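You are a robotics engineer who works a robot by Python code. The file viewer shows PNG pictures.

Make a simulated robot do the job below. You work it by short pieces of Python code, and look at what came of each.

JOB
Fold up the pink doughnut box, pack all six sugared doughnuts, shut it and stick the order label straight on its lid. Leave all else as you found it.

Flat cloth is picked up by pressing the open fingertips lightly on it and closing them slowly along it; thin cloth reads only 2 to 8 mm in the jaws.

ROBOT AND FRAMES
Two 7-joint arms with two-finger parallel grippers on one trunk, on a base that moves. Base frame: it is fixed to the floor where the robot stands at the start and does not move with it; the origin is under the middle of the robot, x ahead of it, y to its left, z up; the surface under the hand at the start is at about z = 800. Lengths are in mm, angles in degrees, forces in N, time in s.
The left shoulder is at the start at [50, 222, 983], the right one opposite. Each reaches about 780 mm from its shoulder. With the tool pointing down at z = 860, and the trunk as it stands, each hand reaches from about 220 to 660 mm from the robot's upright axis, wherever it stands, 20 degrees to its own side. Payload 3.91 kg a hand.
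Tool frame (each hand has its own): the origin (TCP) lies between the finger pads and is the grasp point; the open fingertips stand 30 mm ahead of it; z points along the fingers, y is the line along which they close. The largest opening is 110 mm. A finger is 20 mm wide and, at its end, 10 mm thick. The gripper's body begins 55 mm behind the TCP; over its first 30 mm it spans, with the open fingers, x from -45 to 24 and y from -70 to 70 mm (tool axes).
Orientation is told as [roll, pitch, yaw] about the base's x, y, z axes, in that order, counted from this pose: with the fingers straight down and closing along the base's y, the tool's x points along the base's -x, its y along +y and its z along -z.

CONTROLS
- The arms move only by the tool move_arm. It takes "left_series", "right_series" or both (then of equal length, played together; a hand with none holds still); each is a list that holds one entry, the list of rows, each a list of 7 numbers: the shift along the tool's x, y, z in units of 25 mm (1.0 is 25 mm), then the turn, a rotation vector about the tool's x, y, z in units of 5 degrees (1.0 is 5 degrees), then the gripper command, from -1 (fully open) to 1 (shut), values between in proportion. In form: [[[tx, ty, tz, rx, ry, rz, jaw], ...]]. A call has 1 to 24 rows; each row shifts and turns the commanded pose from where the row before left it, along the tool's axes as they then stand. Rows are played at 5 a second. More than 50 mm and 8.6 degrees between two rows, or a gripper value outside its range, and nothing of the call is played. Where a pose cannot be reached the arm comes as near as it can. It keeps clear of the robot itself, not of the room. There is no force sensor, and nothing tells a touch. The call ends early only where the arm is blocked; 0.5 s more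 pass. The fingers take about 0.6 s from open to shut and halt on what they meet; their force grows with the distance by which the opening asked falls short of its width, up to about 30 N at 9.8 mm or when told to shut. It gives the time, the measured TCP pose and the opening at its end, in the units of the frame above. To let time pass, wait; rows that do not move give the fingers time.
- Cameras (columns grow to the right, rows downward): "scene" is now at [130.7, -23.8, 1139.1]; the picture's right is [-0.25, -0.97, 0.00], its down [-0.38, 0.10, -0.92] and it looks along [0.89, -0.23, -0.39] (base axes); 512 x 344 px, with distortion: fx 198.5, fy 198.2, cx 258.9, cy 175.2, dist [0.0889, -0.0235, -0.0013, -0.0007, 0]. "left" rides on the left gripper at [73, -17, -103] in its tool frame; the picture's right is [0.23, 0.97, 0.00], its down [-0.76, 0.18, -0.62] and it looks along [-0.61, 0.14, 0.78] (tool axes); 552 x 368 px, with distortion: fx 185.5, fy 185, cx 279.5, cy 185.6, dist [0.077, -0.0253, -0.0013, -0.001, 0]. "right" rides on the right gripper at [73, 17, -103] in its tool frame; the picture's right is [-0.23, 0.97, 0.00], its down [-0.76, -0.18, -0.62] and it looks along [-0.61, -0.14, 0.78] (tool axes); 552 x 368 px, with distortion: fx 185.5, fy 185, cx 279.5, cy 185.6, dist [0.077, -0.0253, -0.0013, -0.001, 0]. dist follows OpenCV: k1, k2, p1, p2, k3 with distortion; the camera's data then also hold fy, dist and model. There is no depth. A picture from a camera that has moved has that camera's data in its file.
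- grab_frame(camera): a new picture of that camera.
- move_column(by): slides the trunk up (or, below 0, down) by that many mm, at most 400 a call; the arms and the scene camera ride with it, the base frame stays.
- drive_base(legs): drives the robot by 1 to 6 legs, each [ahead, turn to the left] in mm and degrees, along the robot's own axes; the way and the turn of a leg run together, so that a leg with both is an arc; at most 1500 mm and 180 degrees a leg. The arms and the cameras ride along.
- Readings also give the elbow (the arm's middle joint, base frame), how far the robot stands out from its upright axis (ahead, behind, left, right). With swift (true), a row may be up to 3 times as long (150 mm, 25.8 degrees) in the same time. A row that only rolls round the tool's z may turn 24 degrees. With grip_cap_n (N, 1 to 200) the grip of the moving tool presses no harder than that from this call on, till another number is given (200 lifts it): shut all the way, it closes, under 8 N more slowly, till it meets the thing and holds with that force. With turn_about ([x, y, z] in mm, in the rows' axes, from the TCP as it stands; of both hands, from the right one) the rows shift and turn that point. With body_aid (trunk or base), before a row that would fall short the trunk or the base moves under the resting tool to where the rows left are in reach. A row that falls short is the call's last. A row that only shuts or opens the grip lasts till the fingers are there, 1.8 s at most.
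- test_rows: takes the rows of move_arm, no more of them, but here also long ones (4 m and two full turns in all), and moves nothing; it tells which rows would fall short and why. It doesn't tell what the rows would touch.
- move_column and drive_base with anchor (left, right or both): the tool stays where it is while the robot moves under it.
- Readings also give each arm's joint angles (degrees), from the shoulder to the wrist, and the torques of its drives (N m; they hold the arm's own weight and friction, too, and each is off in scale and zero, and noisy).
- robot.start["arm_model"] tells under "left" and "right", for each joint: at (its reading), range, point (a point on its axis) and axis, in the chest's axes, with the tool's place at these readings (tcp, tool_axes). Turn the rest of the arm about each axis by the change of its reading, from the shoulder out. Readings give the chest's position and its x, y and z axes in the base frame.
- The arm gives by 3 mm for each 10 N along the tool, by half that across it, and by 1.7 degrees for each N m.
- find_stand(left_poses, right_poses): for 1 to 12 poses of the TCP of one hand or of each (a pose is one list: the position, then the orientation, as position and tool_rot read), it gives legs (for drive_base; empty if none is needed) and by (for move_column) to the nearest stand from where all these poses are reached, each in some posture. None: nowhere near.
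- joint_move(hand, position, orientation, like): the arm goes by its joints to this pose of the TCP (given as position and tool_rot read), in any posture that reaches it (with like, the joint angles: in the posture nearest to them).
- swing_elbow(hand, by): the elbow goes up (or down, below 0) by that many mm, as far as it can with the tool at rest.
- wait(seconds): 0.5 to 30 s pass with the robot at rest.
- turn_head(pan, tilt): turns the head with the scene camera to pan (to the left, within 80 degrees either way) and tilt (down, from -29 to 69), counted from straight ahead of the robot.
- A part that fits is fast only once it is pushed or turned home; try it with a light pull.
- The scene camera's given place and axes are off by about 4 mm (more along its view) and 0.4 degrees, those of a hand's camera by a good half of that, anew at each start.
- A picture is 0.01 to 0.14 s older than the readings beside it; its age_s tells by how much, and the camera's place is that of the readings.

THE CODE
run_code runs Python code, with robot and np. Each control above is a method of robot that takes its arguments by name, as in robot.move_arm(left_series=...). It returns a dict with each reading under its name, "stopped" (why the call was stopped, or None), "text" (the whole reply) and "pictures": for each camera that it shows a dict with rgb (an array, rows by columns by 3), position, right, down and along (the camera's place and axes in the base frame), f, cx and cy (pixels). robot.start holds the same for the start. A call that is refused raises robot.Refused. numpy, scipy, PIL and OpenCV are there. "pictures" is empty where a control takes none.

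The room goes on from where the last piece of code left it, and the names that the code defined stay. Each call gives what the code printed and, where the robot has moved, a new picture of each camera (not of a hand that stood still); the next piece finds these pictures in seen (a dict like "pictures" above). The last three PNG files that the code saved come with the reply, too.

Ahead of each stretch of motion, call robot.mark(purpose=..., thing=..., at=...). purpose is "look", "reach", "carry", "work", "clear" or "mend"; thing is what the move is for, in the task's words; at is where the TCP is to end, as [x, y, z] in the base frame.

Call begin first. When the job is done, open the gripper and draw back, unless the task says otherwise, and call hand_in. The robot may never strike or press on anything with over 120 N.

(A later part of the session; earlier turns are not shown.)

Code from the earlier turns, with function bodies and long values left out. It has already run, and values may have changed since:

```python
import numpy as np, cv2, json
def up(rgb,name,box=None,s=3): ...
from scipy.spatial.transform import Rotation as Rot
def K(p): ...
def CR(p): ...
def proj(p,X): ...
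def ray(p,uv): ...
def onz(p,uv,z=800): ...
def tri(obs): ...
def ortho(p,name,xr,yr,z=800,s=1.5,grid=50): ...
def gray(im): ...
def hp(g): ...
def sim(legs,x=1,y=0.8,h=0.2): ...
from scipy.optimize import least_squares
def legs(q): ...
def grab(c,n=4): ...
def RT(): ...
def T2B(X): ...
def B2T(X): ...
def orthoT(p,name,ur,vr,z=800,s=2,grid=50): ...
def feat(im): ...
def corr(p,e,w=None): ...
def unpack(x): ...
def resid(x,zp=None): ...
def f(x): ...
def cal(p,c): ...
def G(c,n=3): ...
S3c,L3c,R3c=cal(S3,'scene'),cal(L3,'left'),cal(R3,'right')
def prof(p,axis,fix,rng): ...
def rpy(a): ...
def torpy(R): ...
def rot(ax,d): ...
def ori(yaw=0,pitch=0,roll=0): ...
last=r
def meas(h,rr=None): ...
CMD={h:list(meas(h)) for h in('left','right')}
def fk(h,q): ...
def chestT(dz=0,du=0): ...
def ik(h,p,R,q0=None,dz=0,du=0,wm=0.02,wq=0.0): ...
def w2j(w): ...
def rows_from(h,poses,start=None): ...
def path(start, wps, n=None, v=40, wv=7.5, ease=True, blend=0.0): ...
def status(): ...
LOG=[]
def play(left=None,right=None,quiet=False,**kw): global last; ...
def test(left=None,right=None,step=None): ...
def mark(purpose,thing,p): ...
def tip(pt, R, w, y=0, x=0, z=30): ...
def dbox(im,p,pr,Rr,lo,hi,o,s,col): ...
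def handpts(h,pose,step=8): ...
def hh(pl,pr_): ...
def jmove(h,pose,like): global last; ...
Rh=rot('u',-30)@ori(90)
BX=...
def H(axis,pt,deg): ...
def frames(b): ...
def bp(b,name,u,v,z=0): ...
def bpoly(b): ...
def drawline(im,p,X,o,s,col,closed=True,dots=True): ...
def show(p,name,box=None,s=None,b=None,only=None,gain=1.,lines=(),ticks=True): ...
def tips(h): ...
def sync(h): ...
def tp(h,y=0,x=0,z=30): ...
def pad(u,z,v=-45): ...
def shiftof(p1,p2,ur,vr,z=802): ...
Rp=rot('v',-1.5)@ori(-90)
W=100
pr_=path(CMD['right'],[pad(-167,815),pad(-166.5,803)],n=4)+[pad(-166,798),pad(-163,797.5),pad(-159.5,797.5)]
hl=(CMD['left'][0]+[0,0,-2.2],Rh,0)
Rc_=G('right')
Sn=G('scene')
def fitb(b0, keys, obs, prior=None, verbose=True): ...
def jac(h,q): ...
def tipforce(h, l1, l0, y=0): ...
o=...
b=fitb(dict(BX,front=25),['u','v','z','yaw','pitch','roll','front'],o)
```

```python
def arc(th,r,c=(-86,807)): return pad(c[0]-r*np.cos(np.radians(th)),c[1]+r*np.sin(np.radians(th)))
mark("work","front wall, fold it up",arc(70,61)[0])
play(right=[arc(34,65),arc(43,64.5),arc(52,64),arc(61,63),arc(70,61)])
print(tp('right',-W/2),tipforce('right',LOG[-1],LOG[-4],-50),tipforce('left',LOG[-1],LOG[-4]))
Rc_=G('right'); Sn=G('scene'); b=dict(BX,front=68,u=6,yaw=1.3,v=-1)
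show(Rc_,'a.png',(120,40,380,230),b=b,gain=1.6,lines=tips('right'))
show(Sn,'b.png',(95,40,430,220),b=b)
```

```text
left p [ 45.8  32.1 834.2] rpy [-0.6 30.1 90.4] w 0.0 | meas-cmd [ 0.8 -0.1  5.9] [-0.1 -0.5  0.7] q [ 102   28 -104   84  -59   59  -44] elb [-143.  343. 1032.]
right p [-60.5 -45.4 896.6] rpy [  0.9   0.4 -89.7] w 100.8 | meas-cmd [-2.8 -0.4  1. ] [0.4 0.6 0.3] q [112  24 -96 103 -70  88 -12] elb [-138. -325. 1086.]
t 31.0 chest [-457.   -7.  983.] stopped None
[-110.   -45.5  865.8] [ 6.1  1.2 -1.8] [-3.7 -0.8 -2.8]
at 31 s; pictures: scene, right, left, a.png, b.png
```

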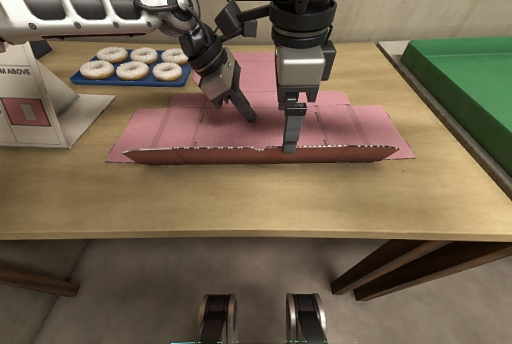

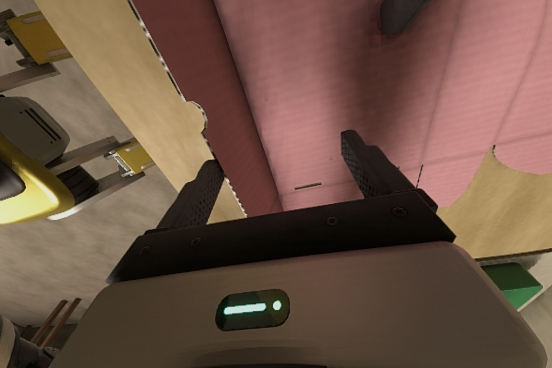

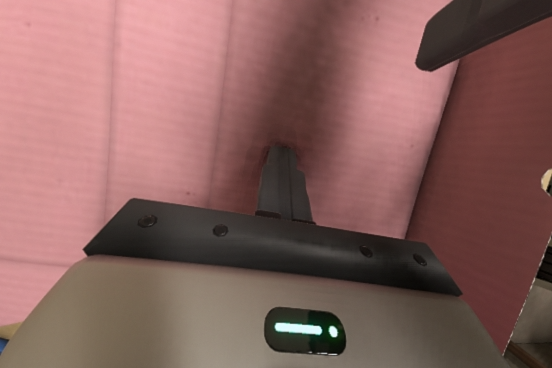

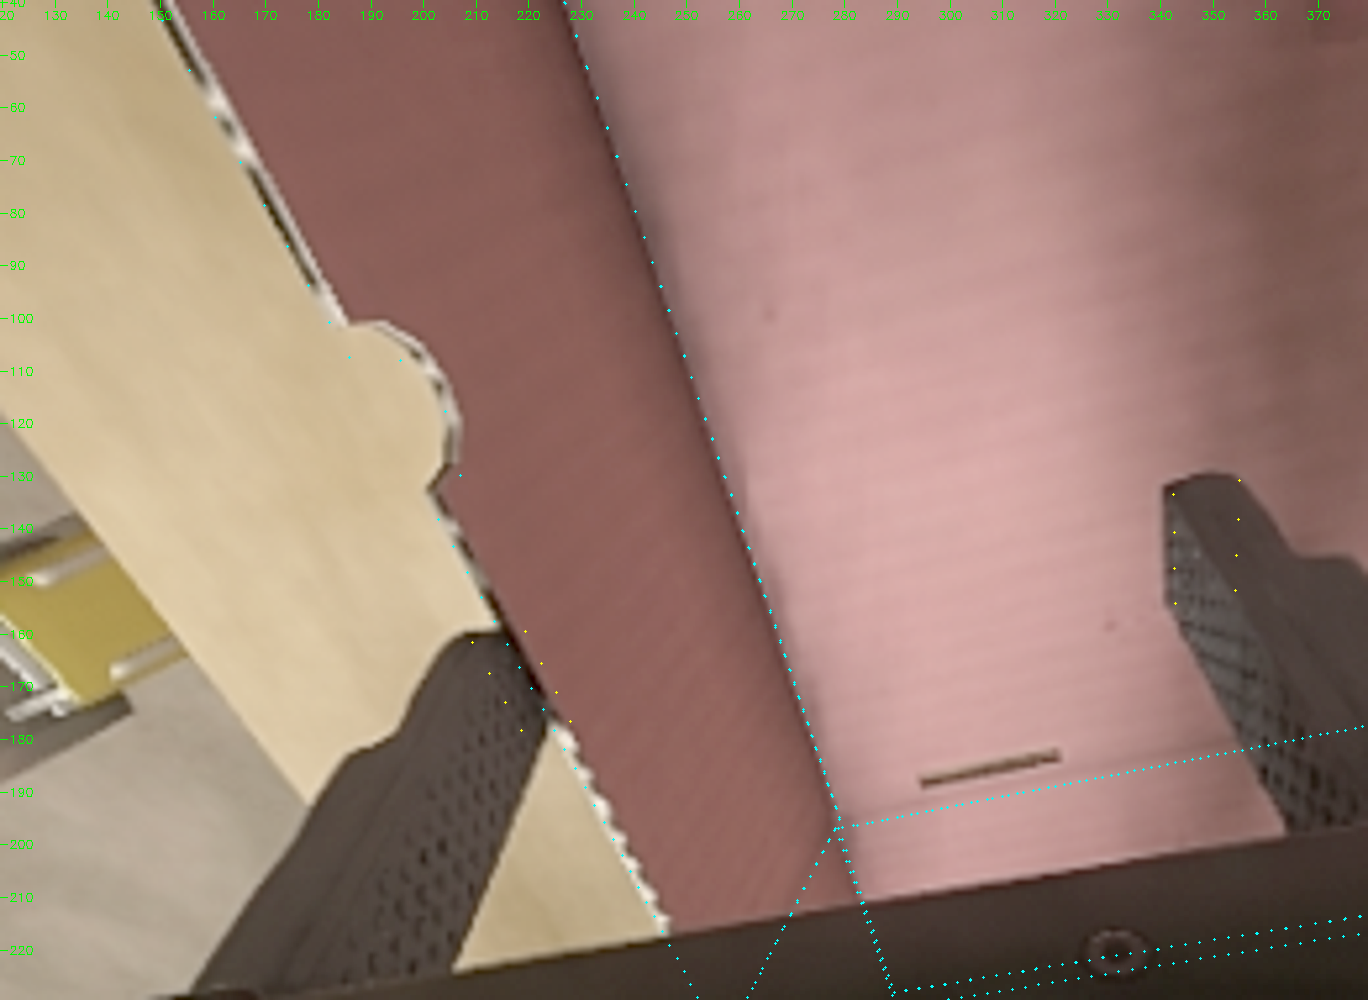

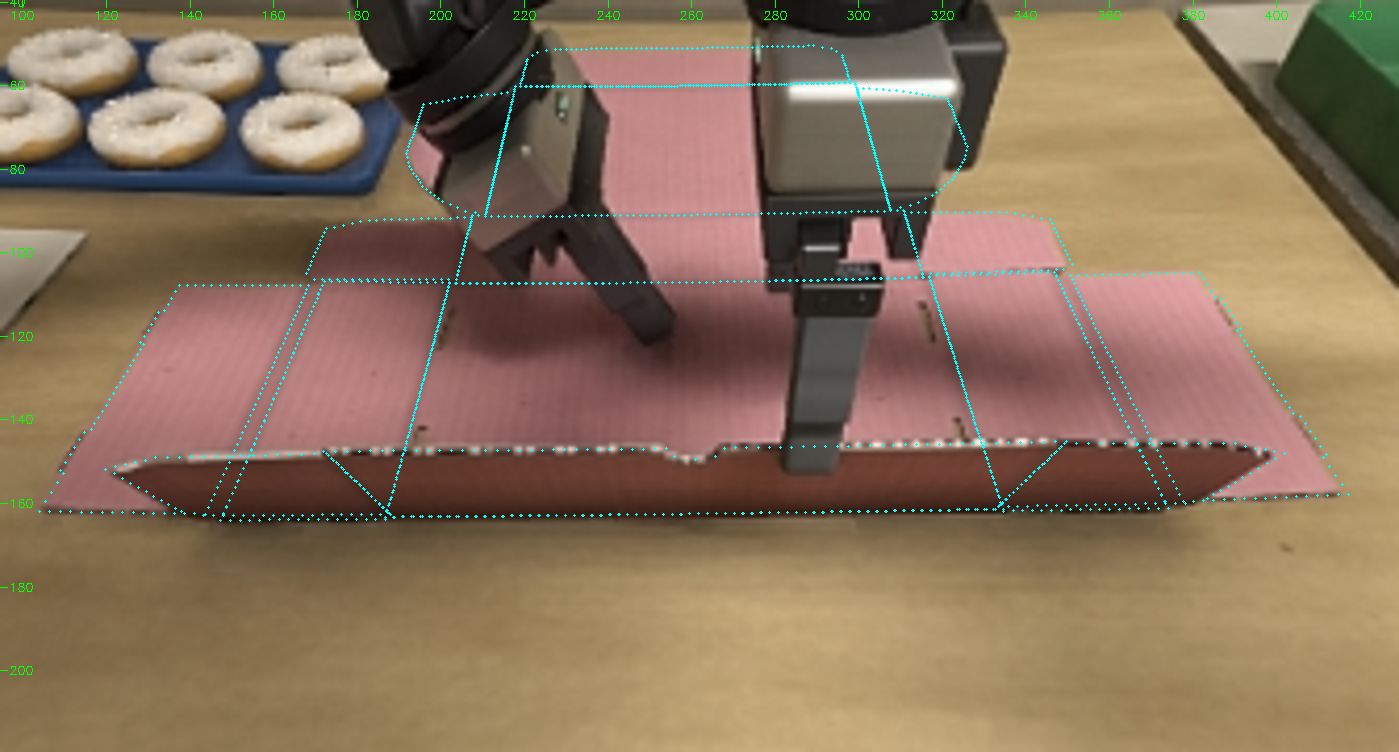

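```python
BX.update(u=6,v=-1,yaw=1.3)
def padw(u,z,w,v=-45): return tip([u,v,z],Rp,w,y=-w/2)
mark("work","front wall, fold it up",padw(-60,855,60)[0])
play(right=[padw(-98,863,94),padw(-87,860,84),padw(-76,857,74),padw(-66,855,65),padw(-60,855,60)])
print(tp('right',-30),tipforce('right',LOG[-1],LOG[-5],-30),tipforce('left',LOG[-1],LOG[-5]))
Rc_=G('right'); Sn=G('scene'); b=dict(BX,front=115)
show(Sn,'a.png',(95,40,430,220),b=b,only=['front','base','eFL','eFR'])
play(right=[padw(-70,855,60),padw(-88,855,60),padw(-104,855,60),padw(-112,855,60)])
Rc_=G('right'); Sn=G('scene'); b=dict(BX,front=90)
show(Rc_,'b.png',(120,40,380,230),b=b,gain=1.6,lines=tips('right'))
show(Sn,'c.png',(95,40,430,220),b=b,only=['front','base','eFL','eFR'])
```

```text
left p [ 45.6  32.  834.1] rpy [-0.5 30.1 90.4] w 0.0 | meas-cmd [ 0.6 -0.2  5.8] [-0.1 -0.4  0.6] q [ 101   28 -104   84  -59   59  -44] elb [-143.  343. 1032.]
right p [-32.  -43.6 886.2] rpy [  1.3   0.2 -90.1] w 60.3 | meas-cmd [-1.2  1.4  0.4] [ 0.2  0.2 -0.1] q [111  22 -98  97 -72  87 -16] elb [-132. -317. 1082.]
t 32.3 chest [-456.   -7.  983.] stopped None
[-61.3 -43.5 855.5] [ 4.6  1.2 -0.7] [-3.1 -0.8 -2.8]
left p [ 45.6  32.  834.1] rpy [-0.4 30.1 90.3] w 0.0 | meas-cmd [ 0.6 -0.2  5.8] [-0.1 -0.3  0.5] q [ 101   28 -104   84  -59   59  -44] elb [-143.  343. 1032.]
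right p [-84.1 -44.8 885.2] rpy [  1.8   0.1 -90.2] w 60.3 | meas-cmd [-1.3  0.2 -0.6] [ 0.1 -0.3 -0.2] q [113  25 -97 109 -72  85  -6] elb [-140. -331. 1092.]
t 33.6 chest [-456.   -7.  983.] stopped None
at 34 s; pictures: scene, right, a.png, b.png, c.png
```

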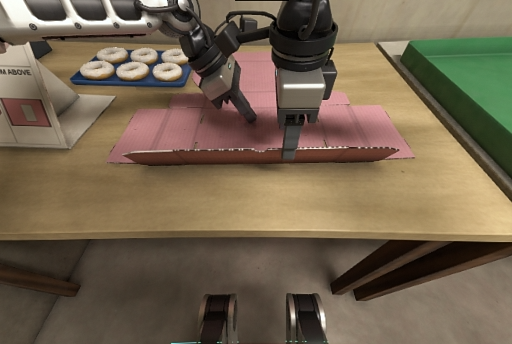

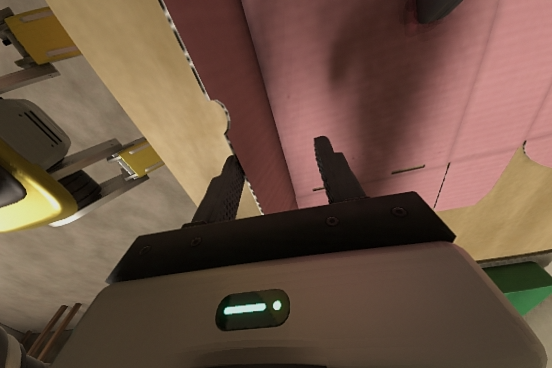

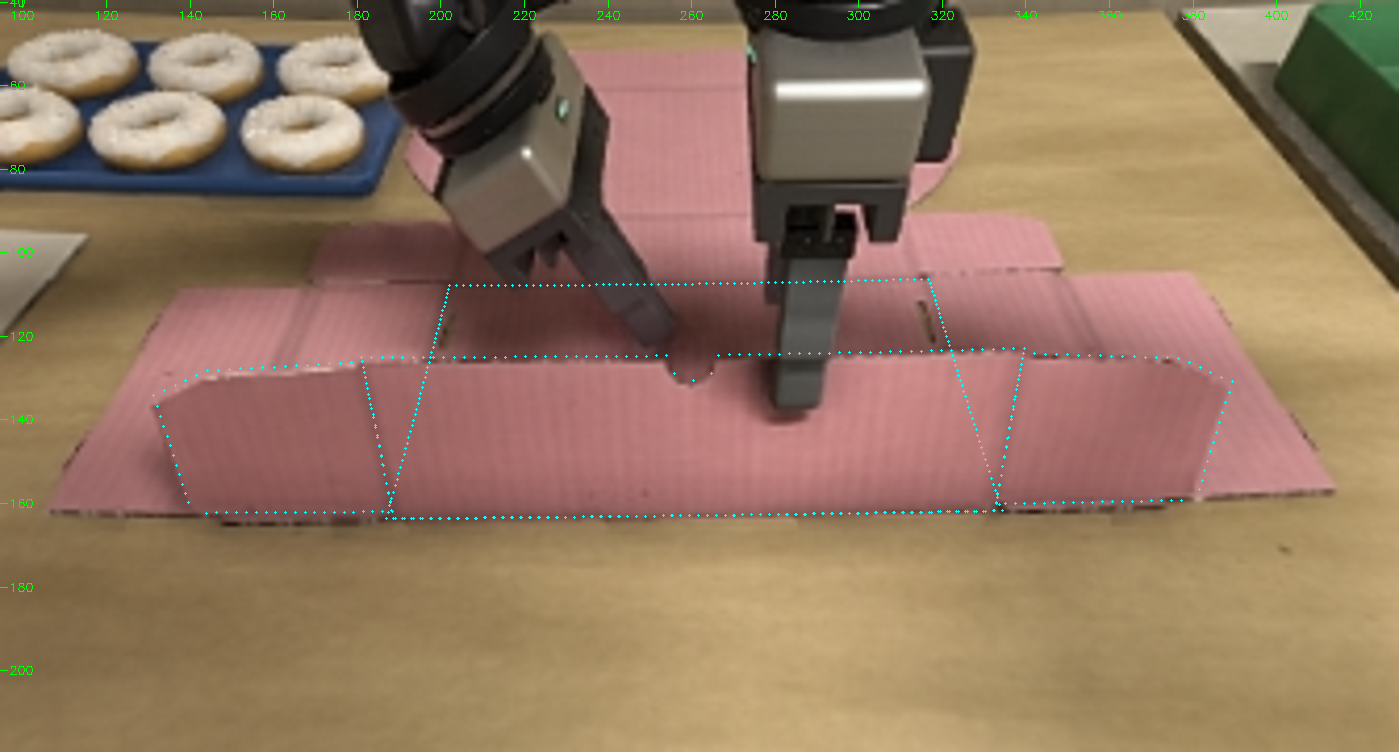

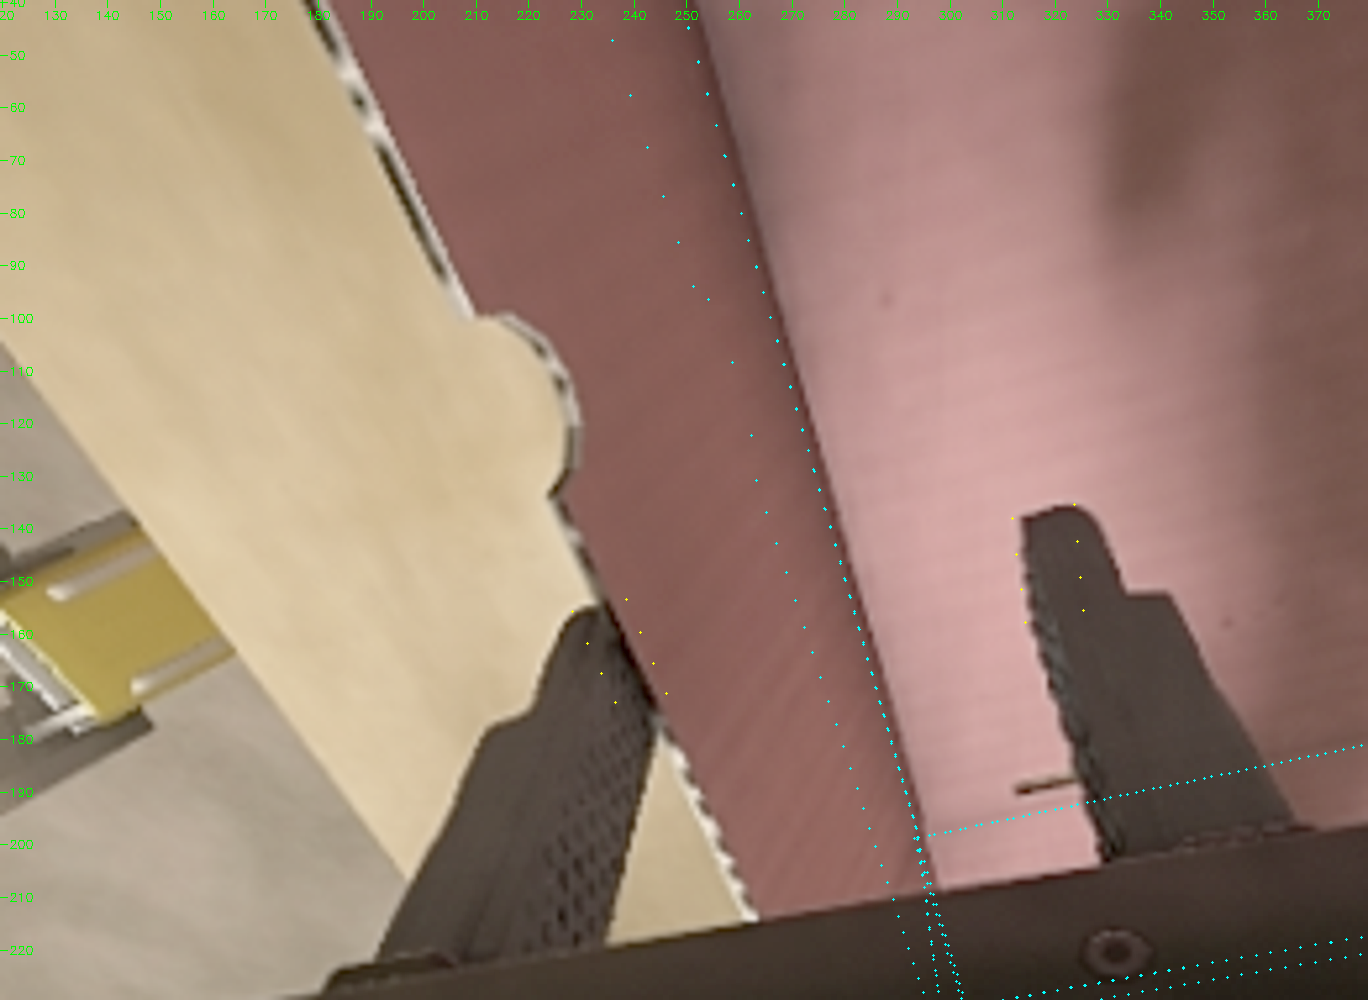

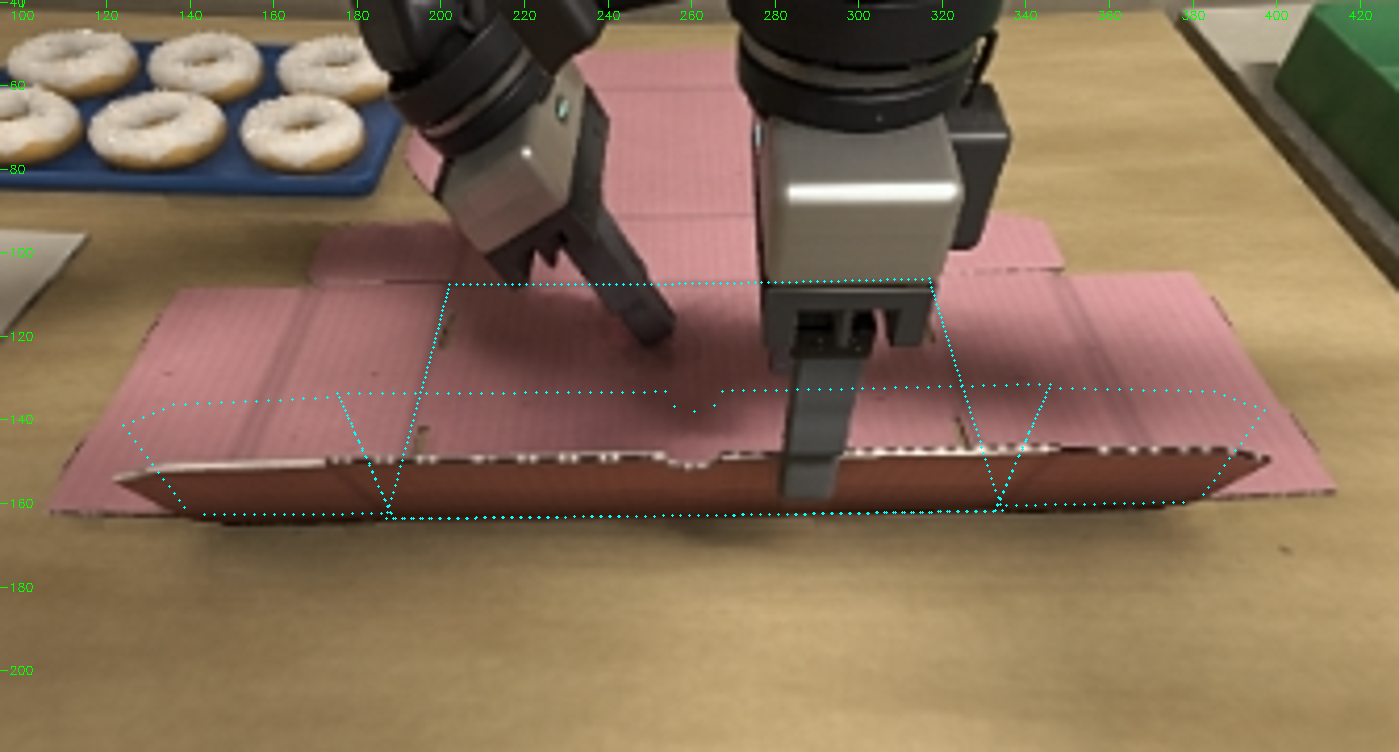

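```python
print('now',tipforce('right',LOG[-1],LOG[4],-30),[l['right_joint torques'] for l in LOG[-4:]])
def toe(th,r,w,c=(-85,802.5),off=1.8):
    t=np.radians(th); return padw(c[0]-r*np.cos(t)-off*np.sin(t),c[1]+r*np.sin(t)-off*np.cos(t),w)
mark("work","front wall, crease it past upright",toe(142,57,30)[0])
play(right=[padw(-100,857,55),toe(97,57,48),toe(113,57,40),toe(127,57,34),toe(137,57,30),toe(142,57,30)])
print(tp('right',-15),tipforce('right',LOG[-1],LOG[4],-15),tipforce('left',LOG[-1],LOG[4]),last['right_joint torques'])
Sn=G('scene'); b=dict(BX,front=140)
show(Sn,'a.png',(95,40,430,220),b=b,only=['front','base','eFL','eFR'])
```

```text
now [1.3 0.3 1.6] [[11.77, 3.17, 5.3, -5.79, -2.1, -0.83, 0.2], [9.74, 1.66, 3.42, -4.0, -1.35, -0.54, 0.13], [10.37, 1.22, 3.56, -3.27, -0.96, -0.54, 0.13], [9.95, 1.3, 4.33, -3.1, -0.23, -0.11, 0.02]]
left p [ 45.5  31.7 834.1] rpy [-0.5 30.2 90.2] w 0.0 | meas-cmd [ 0.5 -0.6  5.8] [-0.2 -0.4  0.4] q [ 101   28 -104   84  -59   59  -44] elb [-143.  343. 1032.]
right p [-27.  -45.3 872.6] rpy [  1.6   0.3 -90. ] w 30.5 | meas-cmd [-0.  -0.3  3.2] [ 0.3 -0.1 -0. ] q [109  22 -99  97 -74  86 -16] elb [-131. -318. 1073.]
t 35.1 chest [-456.   -7.  983.] stopped None
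[-41.1 -45.1 842.2] [ 3.8  0.7 -3.1] [-2.8 -0.8 -3.3] [9.36, 0.83, 2.81, -2.89, -0.83, -0.42, 0.02]
at 35 s; pictures: scene, right, a.png
```

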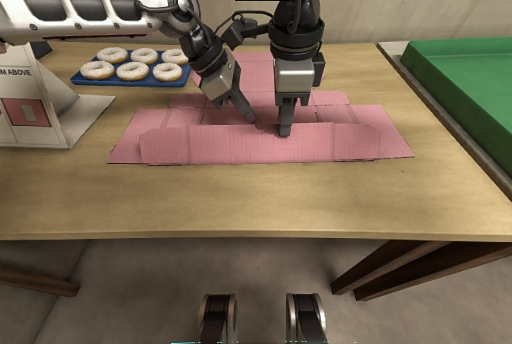

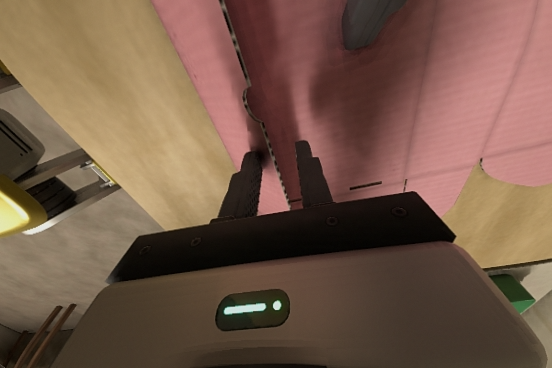

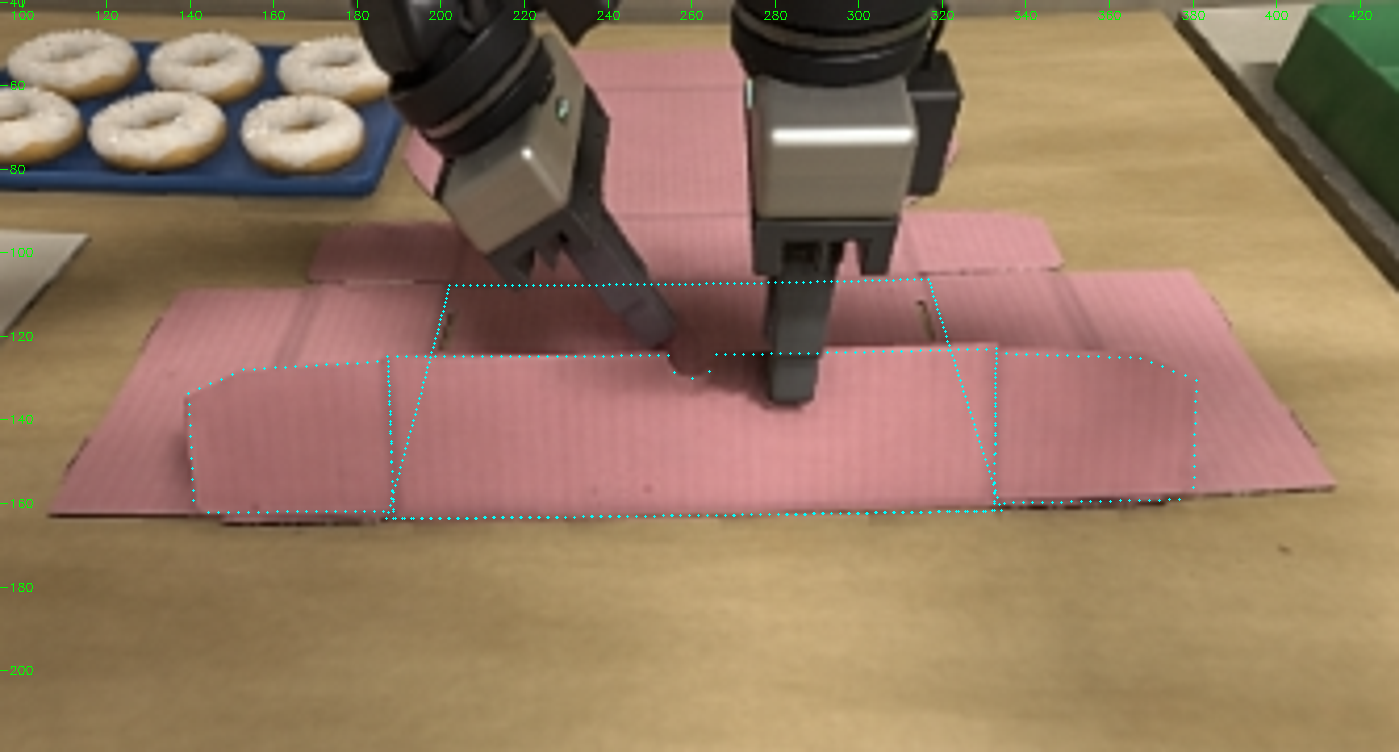

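```python
mark("work","front wall, crease it past upright",toe(155,57,30)[0])
play(right=[toe(150,57,30),toe(155,57,30),toe(155,57,30)])
print(tp('right',-15),tipforce('right',LOG[-1],LOG[4],-15),last['right_joint torques'])
Sn=G('scene',1); show(Sn,'a.png',(95,40,430,220),b=dict(BX,front=152),only=['front','base','eFL','eFR'])
mark("clear","front wall",padw(-108,860,45)[0])
play(right=[toe(146,57,30),toe(130,57,30),toe(112,57,34),toe(95,57,40),padw(-100,860,45),padw(-108,860,45)])
Rc_=G('right'); Sn=G('scene'); b=dict(BX,front=90)
show(Rc_,'b.png',(120,40,380,230),b=b,gain=1.6,lines=tips('right'))
show(Sn,'c.png',(95,40,430,220),b=b,only=['front','base','eFL','eFR'])
```

```text
left p [ 45.1  32.5 834.2] rpy [-0.6 30.2 90.3] w 0.0 | meas-cmd [0.1 0.3 5.9] [-0.2 -0.5  0.6] q [ 101   28 -104   84  -59   58  -44] elb [-143.  343. 1032.]
right p [-21.3 -45.2 866.4] rpy [  1.4   0.3 -89.8] w 30.7 | meas-cmd [-1.4 -0.2  7.8] [0.3 0.1 0.2] q [108  22 -99  95 -75  86 -17] elb [-129. -317. 1069.]
t 36.0 chest [-456.   -7.  984.] stopped None
[-35.6 -45.1 836. ] [  5.2   2.1 -10.6] [7.1, 0.43, 0.77, -2.53, -1.1, -0.85, 0.1]
left p [ 45.2  32.5 834.2] rpy [-0.3 30.2 90.3] w 0.0 | meas-cmd [0.2 0.3 5.9] [-0.2 -0.3  0.4] q [ 102   28 -104   84  -59   59  -44] elb [-143.  343. 1032.]
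right p [-86.7 -46.6 891.2] rpy [  1.6   0.2 -89.9] w 44.9 | meas-cmd [-0.4 -1.6  0.6] [ 0.2 -0.1  0.1] q [114  25 -97 109 -70  86  -6] elb [-143. -329. 1090.]
t 37.9 chest [-455.   -6.  984.] stopped None
at 38 s; pictures: scene, right, a.png, b.png, c.png
```

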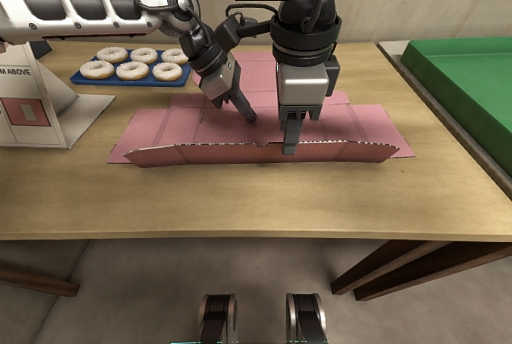

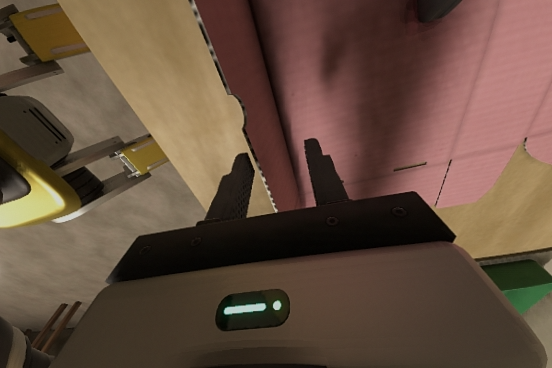

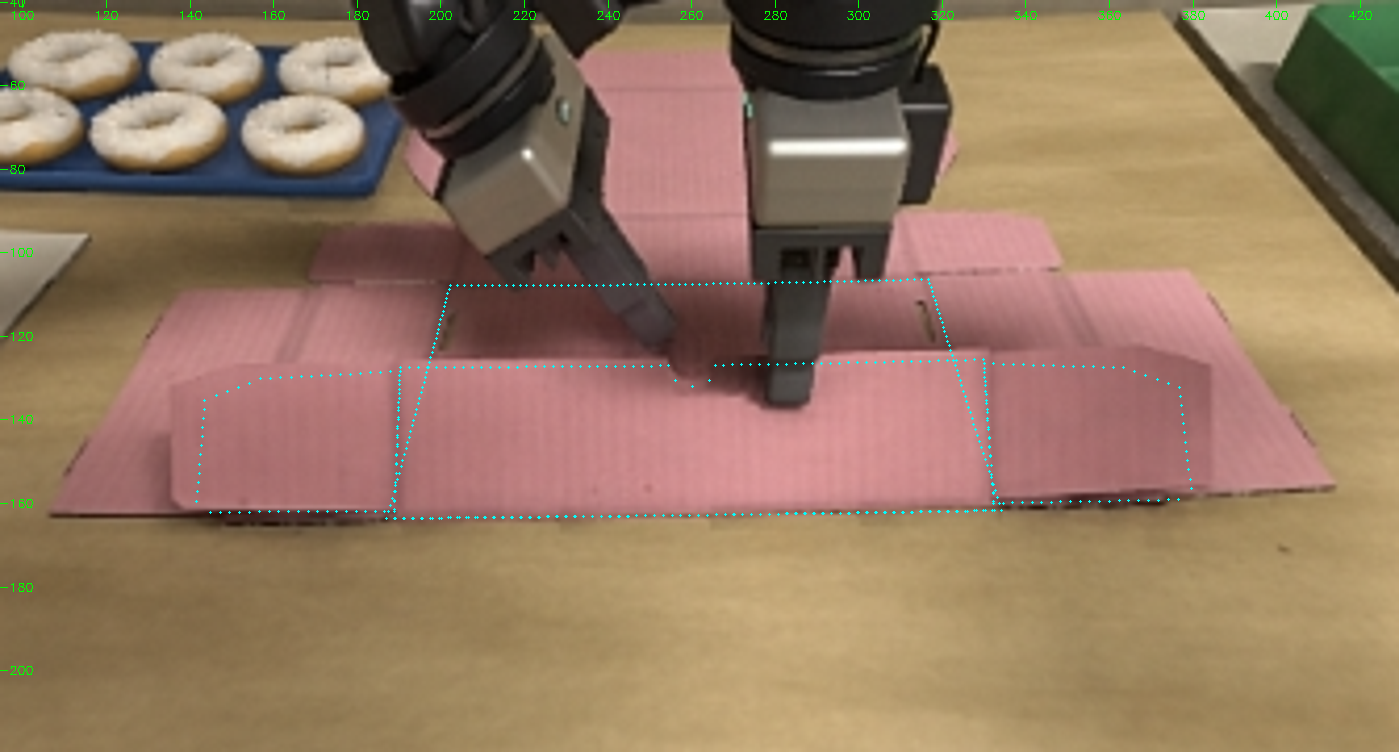

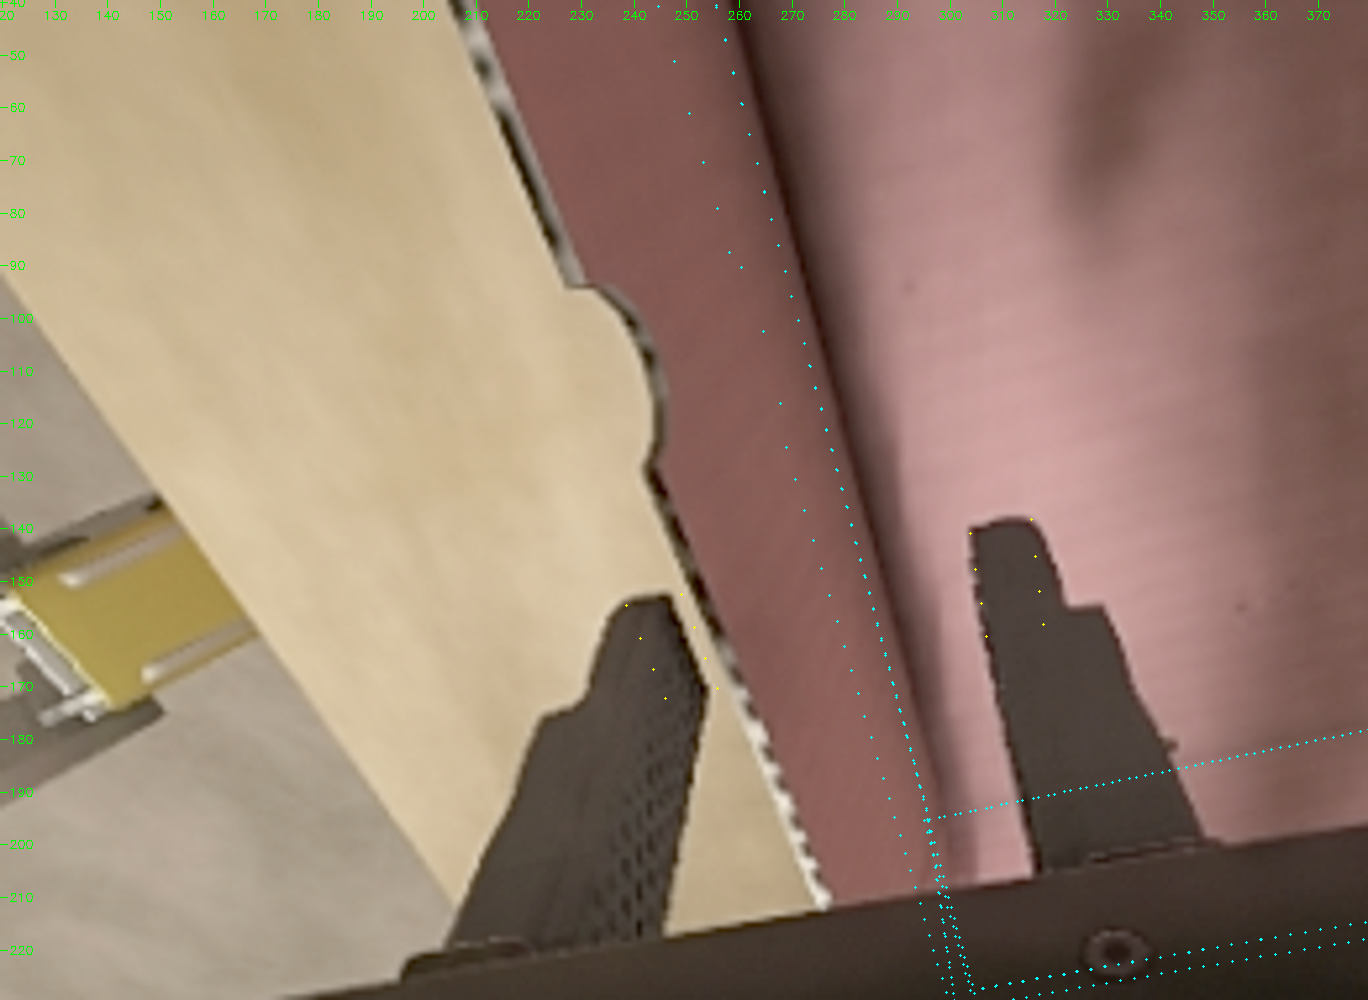

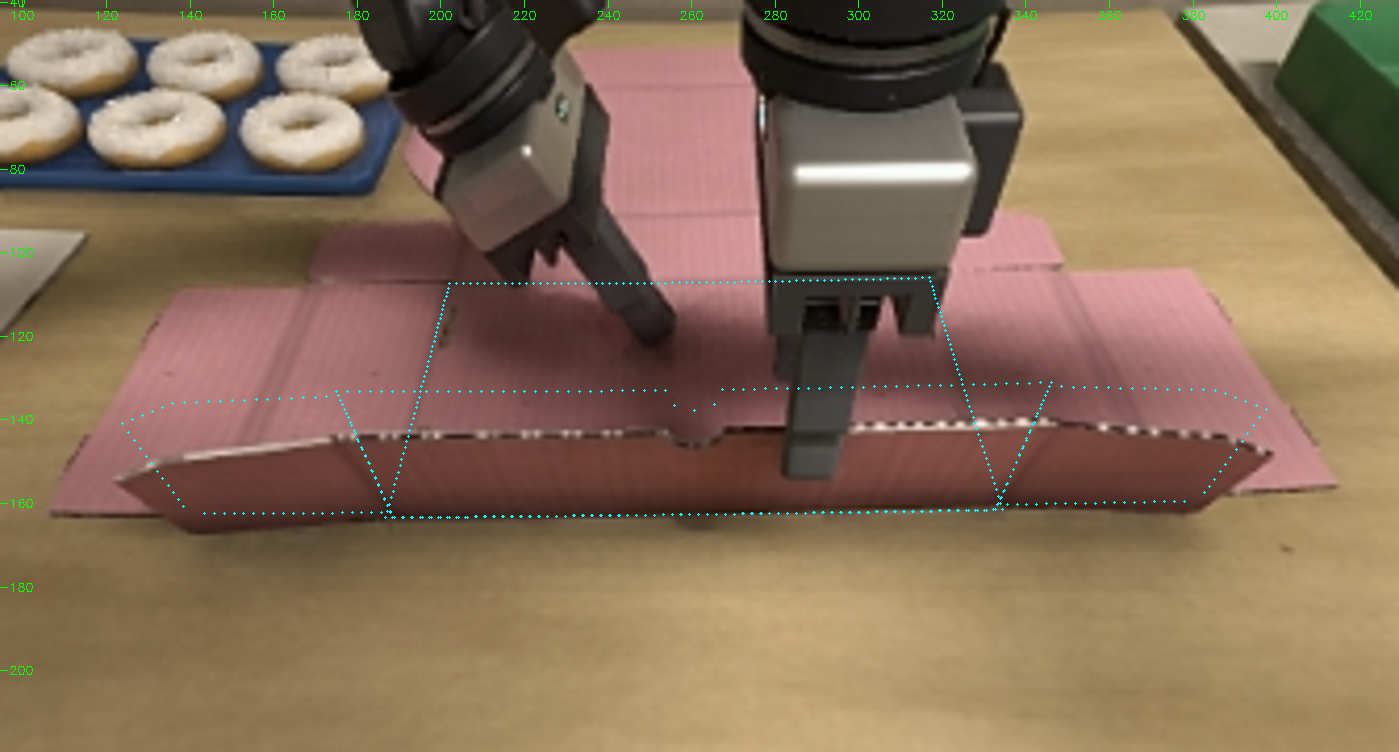

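```python
Rc_=G('right'); Lc=G('left'); Sn=G('scene')
o=[(Sn,'iL',(-86.5,292.3),(106.5,162.3)),(Sn,'iR',(-86.5,-292.3),(414.5,156.3)),(Sn,'iR',(86.5,-292.3),(379.8,104.2)),(Sn,'iL',(86.5,292.3),(137.8,108.5)),
(Sn,'front',(-164.5,137.7),(174,144.3)),(Sn,'front',(-164.5,-137.7),(346,140.5)),(Sn,'eFL',(-148,225.2),(122.3,154.3)),(Sn,'eFR',(-148,-225.2),(399,148)),
(Rc_,'front',(-164.5,-11),(243,128.5)),(Rc_,'front',(-164.5,11),(229,94))]
BX=fitb(dict(BX,front=75),['u','v','yaw','front','eFL','eFR'],o)
c=B2T(last['chest position'])
L=[np.array([[c[0]+du,c[1]-150,z],[c[0]+du,c[1]+150,z]]) for du in(100,150) for z in (800,)]+[np.array([[c[0]+du,c[1],500],[c[0]+du,c[1],1000]]) for du in(100,150)]
show(Rc_,'a.png',(0,0,276,368),gain=1.3,lines=L)
show(Lc,'b.png',gain=1.3,b=BX)
```

```text
{'u': 11.9, 'v': -0.0, 'yaw': 1.6, 'front': 70.4, 'eFL': -6.6, 'eFR': -4.7} res [-1.8 -2.   0.5 -1.2  0.  -1.  -0.4 -1.6 -1.1 -0.8  2.1  0.1 -2.  -0.1  1.2 -0.1 -0.1  0.3  0.1  0. ]
at 38 s; pictures: a.png, b.png
```

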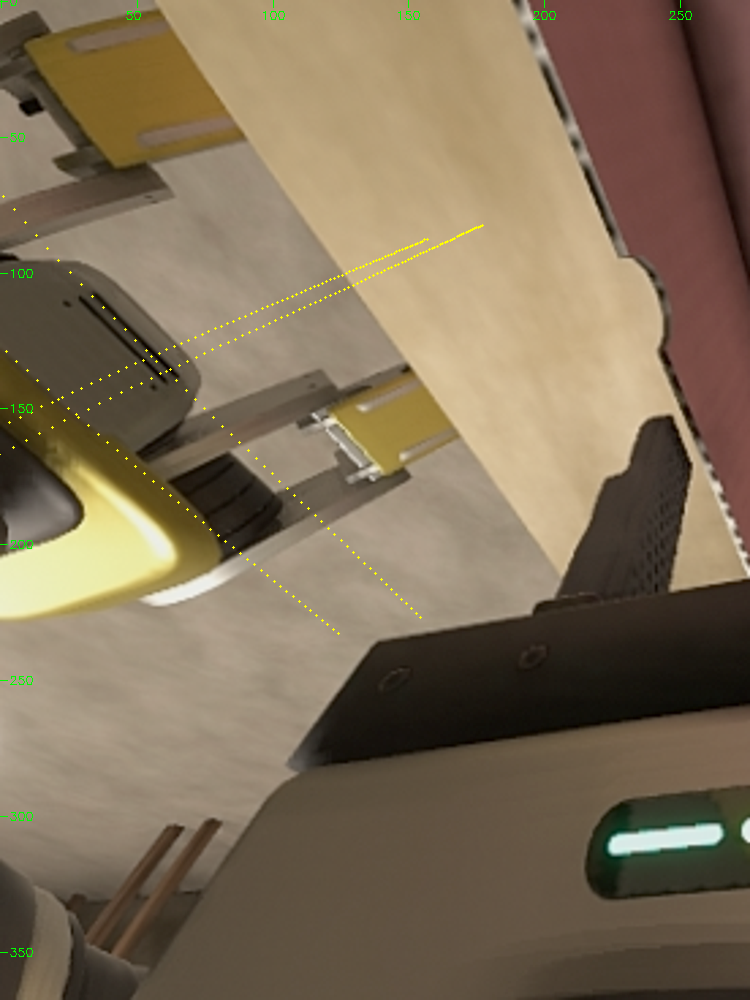

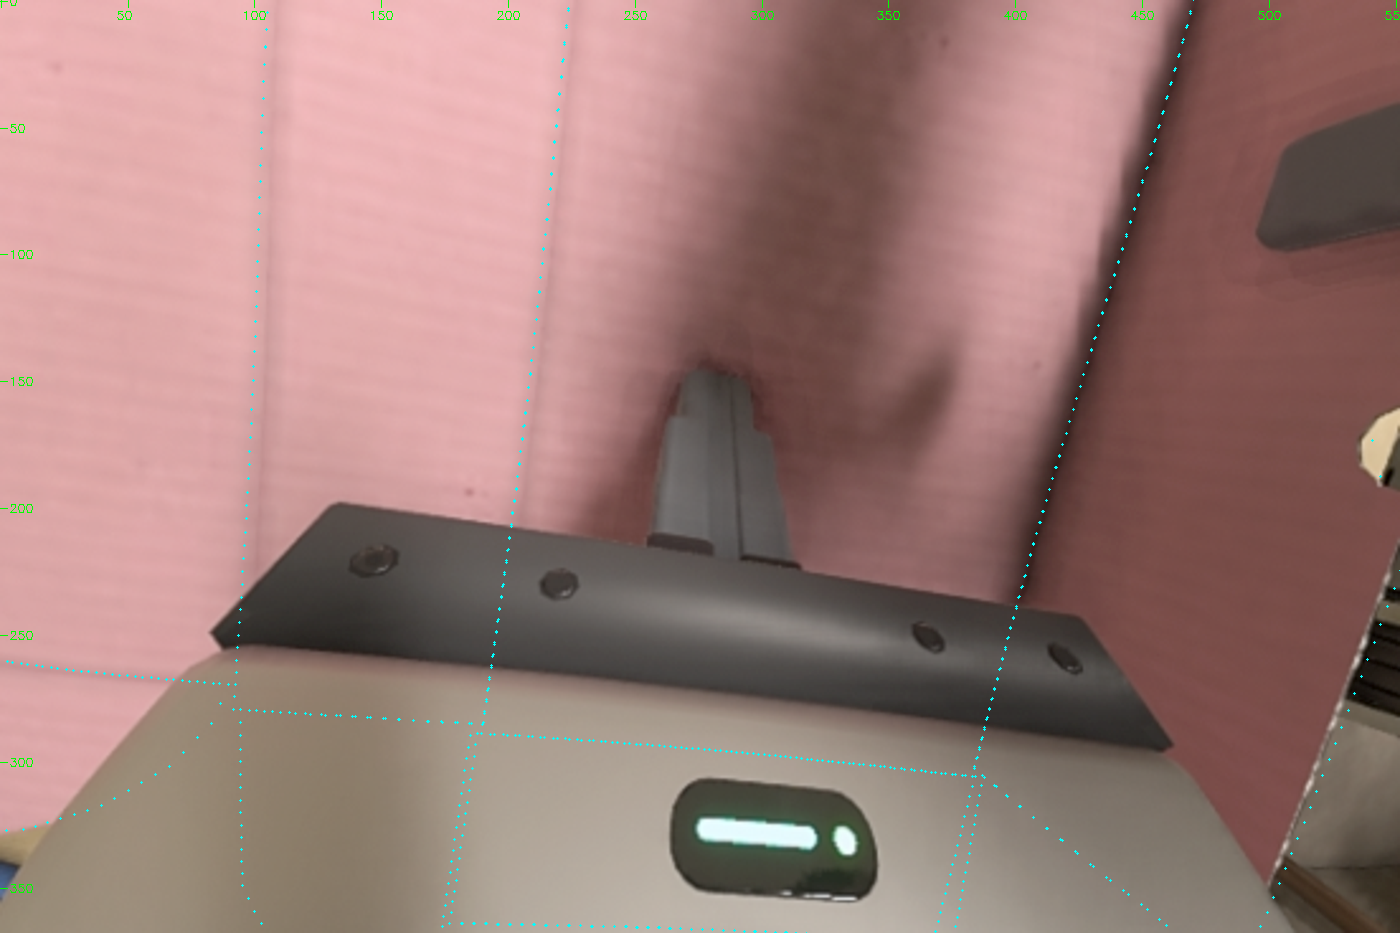

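```python
BX.update(u=10,front=72)
def ikpath(h,poses,q=None,step=1,**kw):
    q=np.array(last[h+'_joint angles']) if q is None else q; out=[]
    for p,R,w in poses[::step]+[poses[-1]]:
        q,e,m,pt=ik(h,p,R,q,**kw); out.append((q,e,m,pt))
    return out
def rep(h,poses,**kw):
    o=ikpath(h,poses,**kw); print(h,'max err',round(max(a[1] for a in o),1),'min margin',round(min(a[2] for a in o)),'q0',o[0][0].round(),'q1',o[-1][0].round(),'elb',o[-1][3][3].round()); return o
def inv(th,psi,uc=9.,v=-45):
    t=np.radians(th); C=np.array([uc-182.6*np.cos(t),v,802+182.6*np.sin(t)]); tl=th+psi-90; R=rot('v',tl)@ori(-90)
    return (C-R[:,2]*54-R[:,1]*1.0,R,0)
lift=[inv(th,90-22*th/42) for th in (2,6,12,19,26,33,39,42)]
rep('right',lift)
print([round(hh((CMD['left'][0]+[-7,0,0],Rh,0),p)) for p in lift])
def lidpose(th,r,w,uc=9.,v=-143,dn=0,tilt=0):
    t=np.radians(th); er=np.array([np.cos(t),0,np.sin(t)]); en=np.array([-np.sin(t),0,np.cos(t)]); z=np.array([0,1.,0]); R=np.c_[er,np.cross(z,er),z]
    return (np.array([uc,v,802])+er*r+en*dn,R,w)
L=[lidpose(16,145,110,dn=42)]+[lidpose(th,145,0) for th in range(35,146,15)]+[lidpose(143,145,0)]
for o in ikpath('right',L,q=np.array([95,30,-90,40,0,90,0.])): print(o[0].round(),round(o[1],1),o[3][3].round())
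```

```text
right max err 0.0 min margin 18 q0 [115.  24. -98. 126. -69.  79.   8.] q1 [ 125.   20. -103.   92.  -39.   97.  -20.] elb [-164. -308. 1144.]
[115, 113, 107, 101, 97, 86, 76, 72]
[ 72.  32. -69.  44. -18.  80. -20.] 0.0 [-149. -365.  908.]
[ 70.  35. -68.  49. -19.  77. -38.] 0.0 [-157. -377.  905.]
[ 69.  41. -65.  63. -20.  71. -47.] 0.0 [-177. -407.  907.]
[ 66.  47. -61.  76. -21.  66. -58.] 0.0 [-200. -432.  906.]
[ 61.  53. -54.  87. -23.  62. -68.] 0.0 [-225. -452.  900.]
[ 51.  56. -44.  98. -28.  59. -79.] 0.0 [-253. -465.  883.]
[ 36.  56. -28. 107. -36.  59. -88.] 0.0 [-282. -465.  851.]
[ 21.  51. -14. 114. -43.  62. -98.] 0.0 [-313. -455.  814.]
[   9.   45.   -4.  119.  -50.   67. -111.] 0.0 [-345. -436.  779.]
[   7.   44.   -2.  120.  -52.   68. -114.] 0.0 [-352. -431.  772.]
[   7.   44.   -2.  120.  -52.   68. -114.] 0.0 [-352. -431.  772.]
at 38 s; pictures: none, as the robot has not moved
```

```python
Rv=ori(-90)
g=(np.array([-83.,-45,856]),Rv,0)
mark("reach","front wall of the box",g[0])
play(right=[(np.array([-85.,-45,876]),Rv,45),(np.array([-84.,-45,860]),Rv,40),(g[0],Rv,15),g,g],quiet=True)
print('width',last['right_width'])
g2=inv(0,90)
mark("work","box blank, draw it nearer",g2[0])
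hz=CMD['left'][0].copy(); hold2=hz+[-7,0,0]
pr_=[g]+path(g,[g2],n=6)+[g2,g2]
pl=[(hz+[0,0,14],Rh,0)]+[(hz+[-3,0,18],Rh,0)]*5+[(hold2+[0,0,12],Rh,0),(hold2+[0,0,3],Rh,0),(hold2,Rh,0)]
play(right=pr_,left=pl)
BX.update(u=-82,yaw=0,front=90)
Sn=G('scene'); Lc=G('left'); show(Sn,'a.png',(80,40,440,260),b=BX); show(Lc,'b.png',b=BX,lines=tips('left'))
```

```text
width 2.5
left p [ 35.7  32.4 834. ] rpy [-0.1 30.1 90.4] w 0.0 | meas-cmd [-2.3  0.2  5.7] [-0.1 -0.1  0.4] q [ 102   29 -104   86  -59   59  -42] elb [-144.  349. 1034.]
right p [-175.2  -45.7  857.3] rpy [  0.8   0.1 -90.1] w 2.4 | meas-cmd [-0.6 -0.7  1.3] [ 0.1 -0.8 -0.1] q [114  25 -97 128 -72  80  11] elb [-140. -329. 1093.]
t 41.4 chest [-455.   -7.  982.] stopped None
at 41 s; pictures: scene, right, left, a.png, b.png
```

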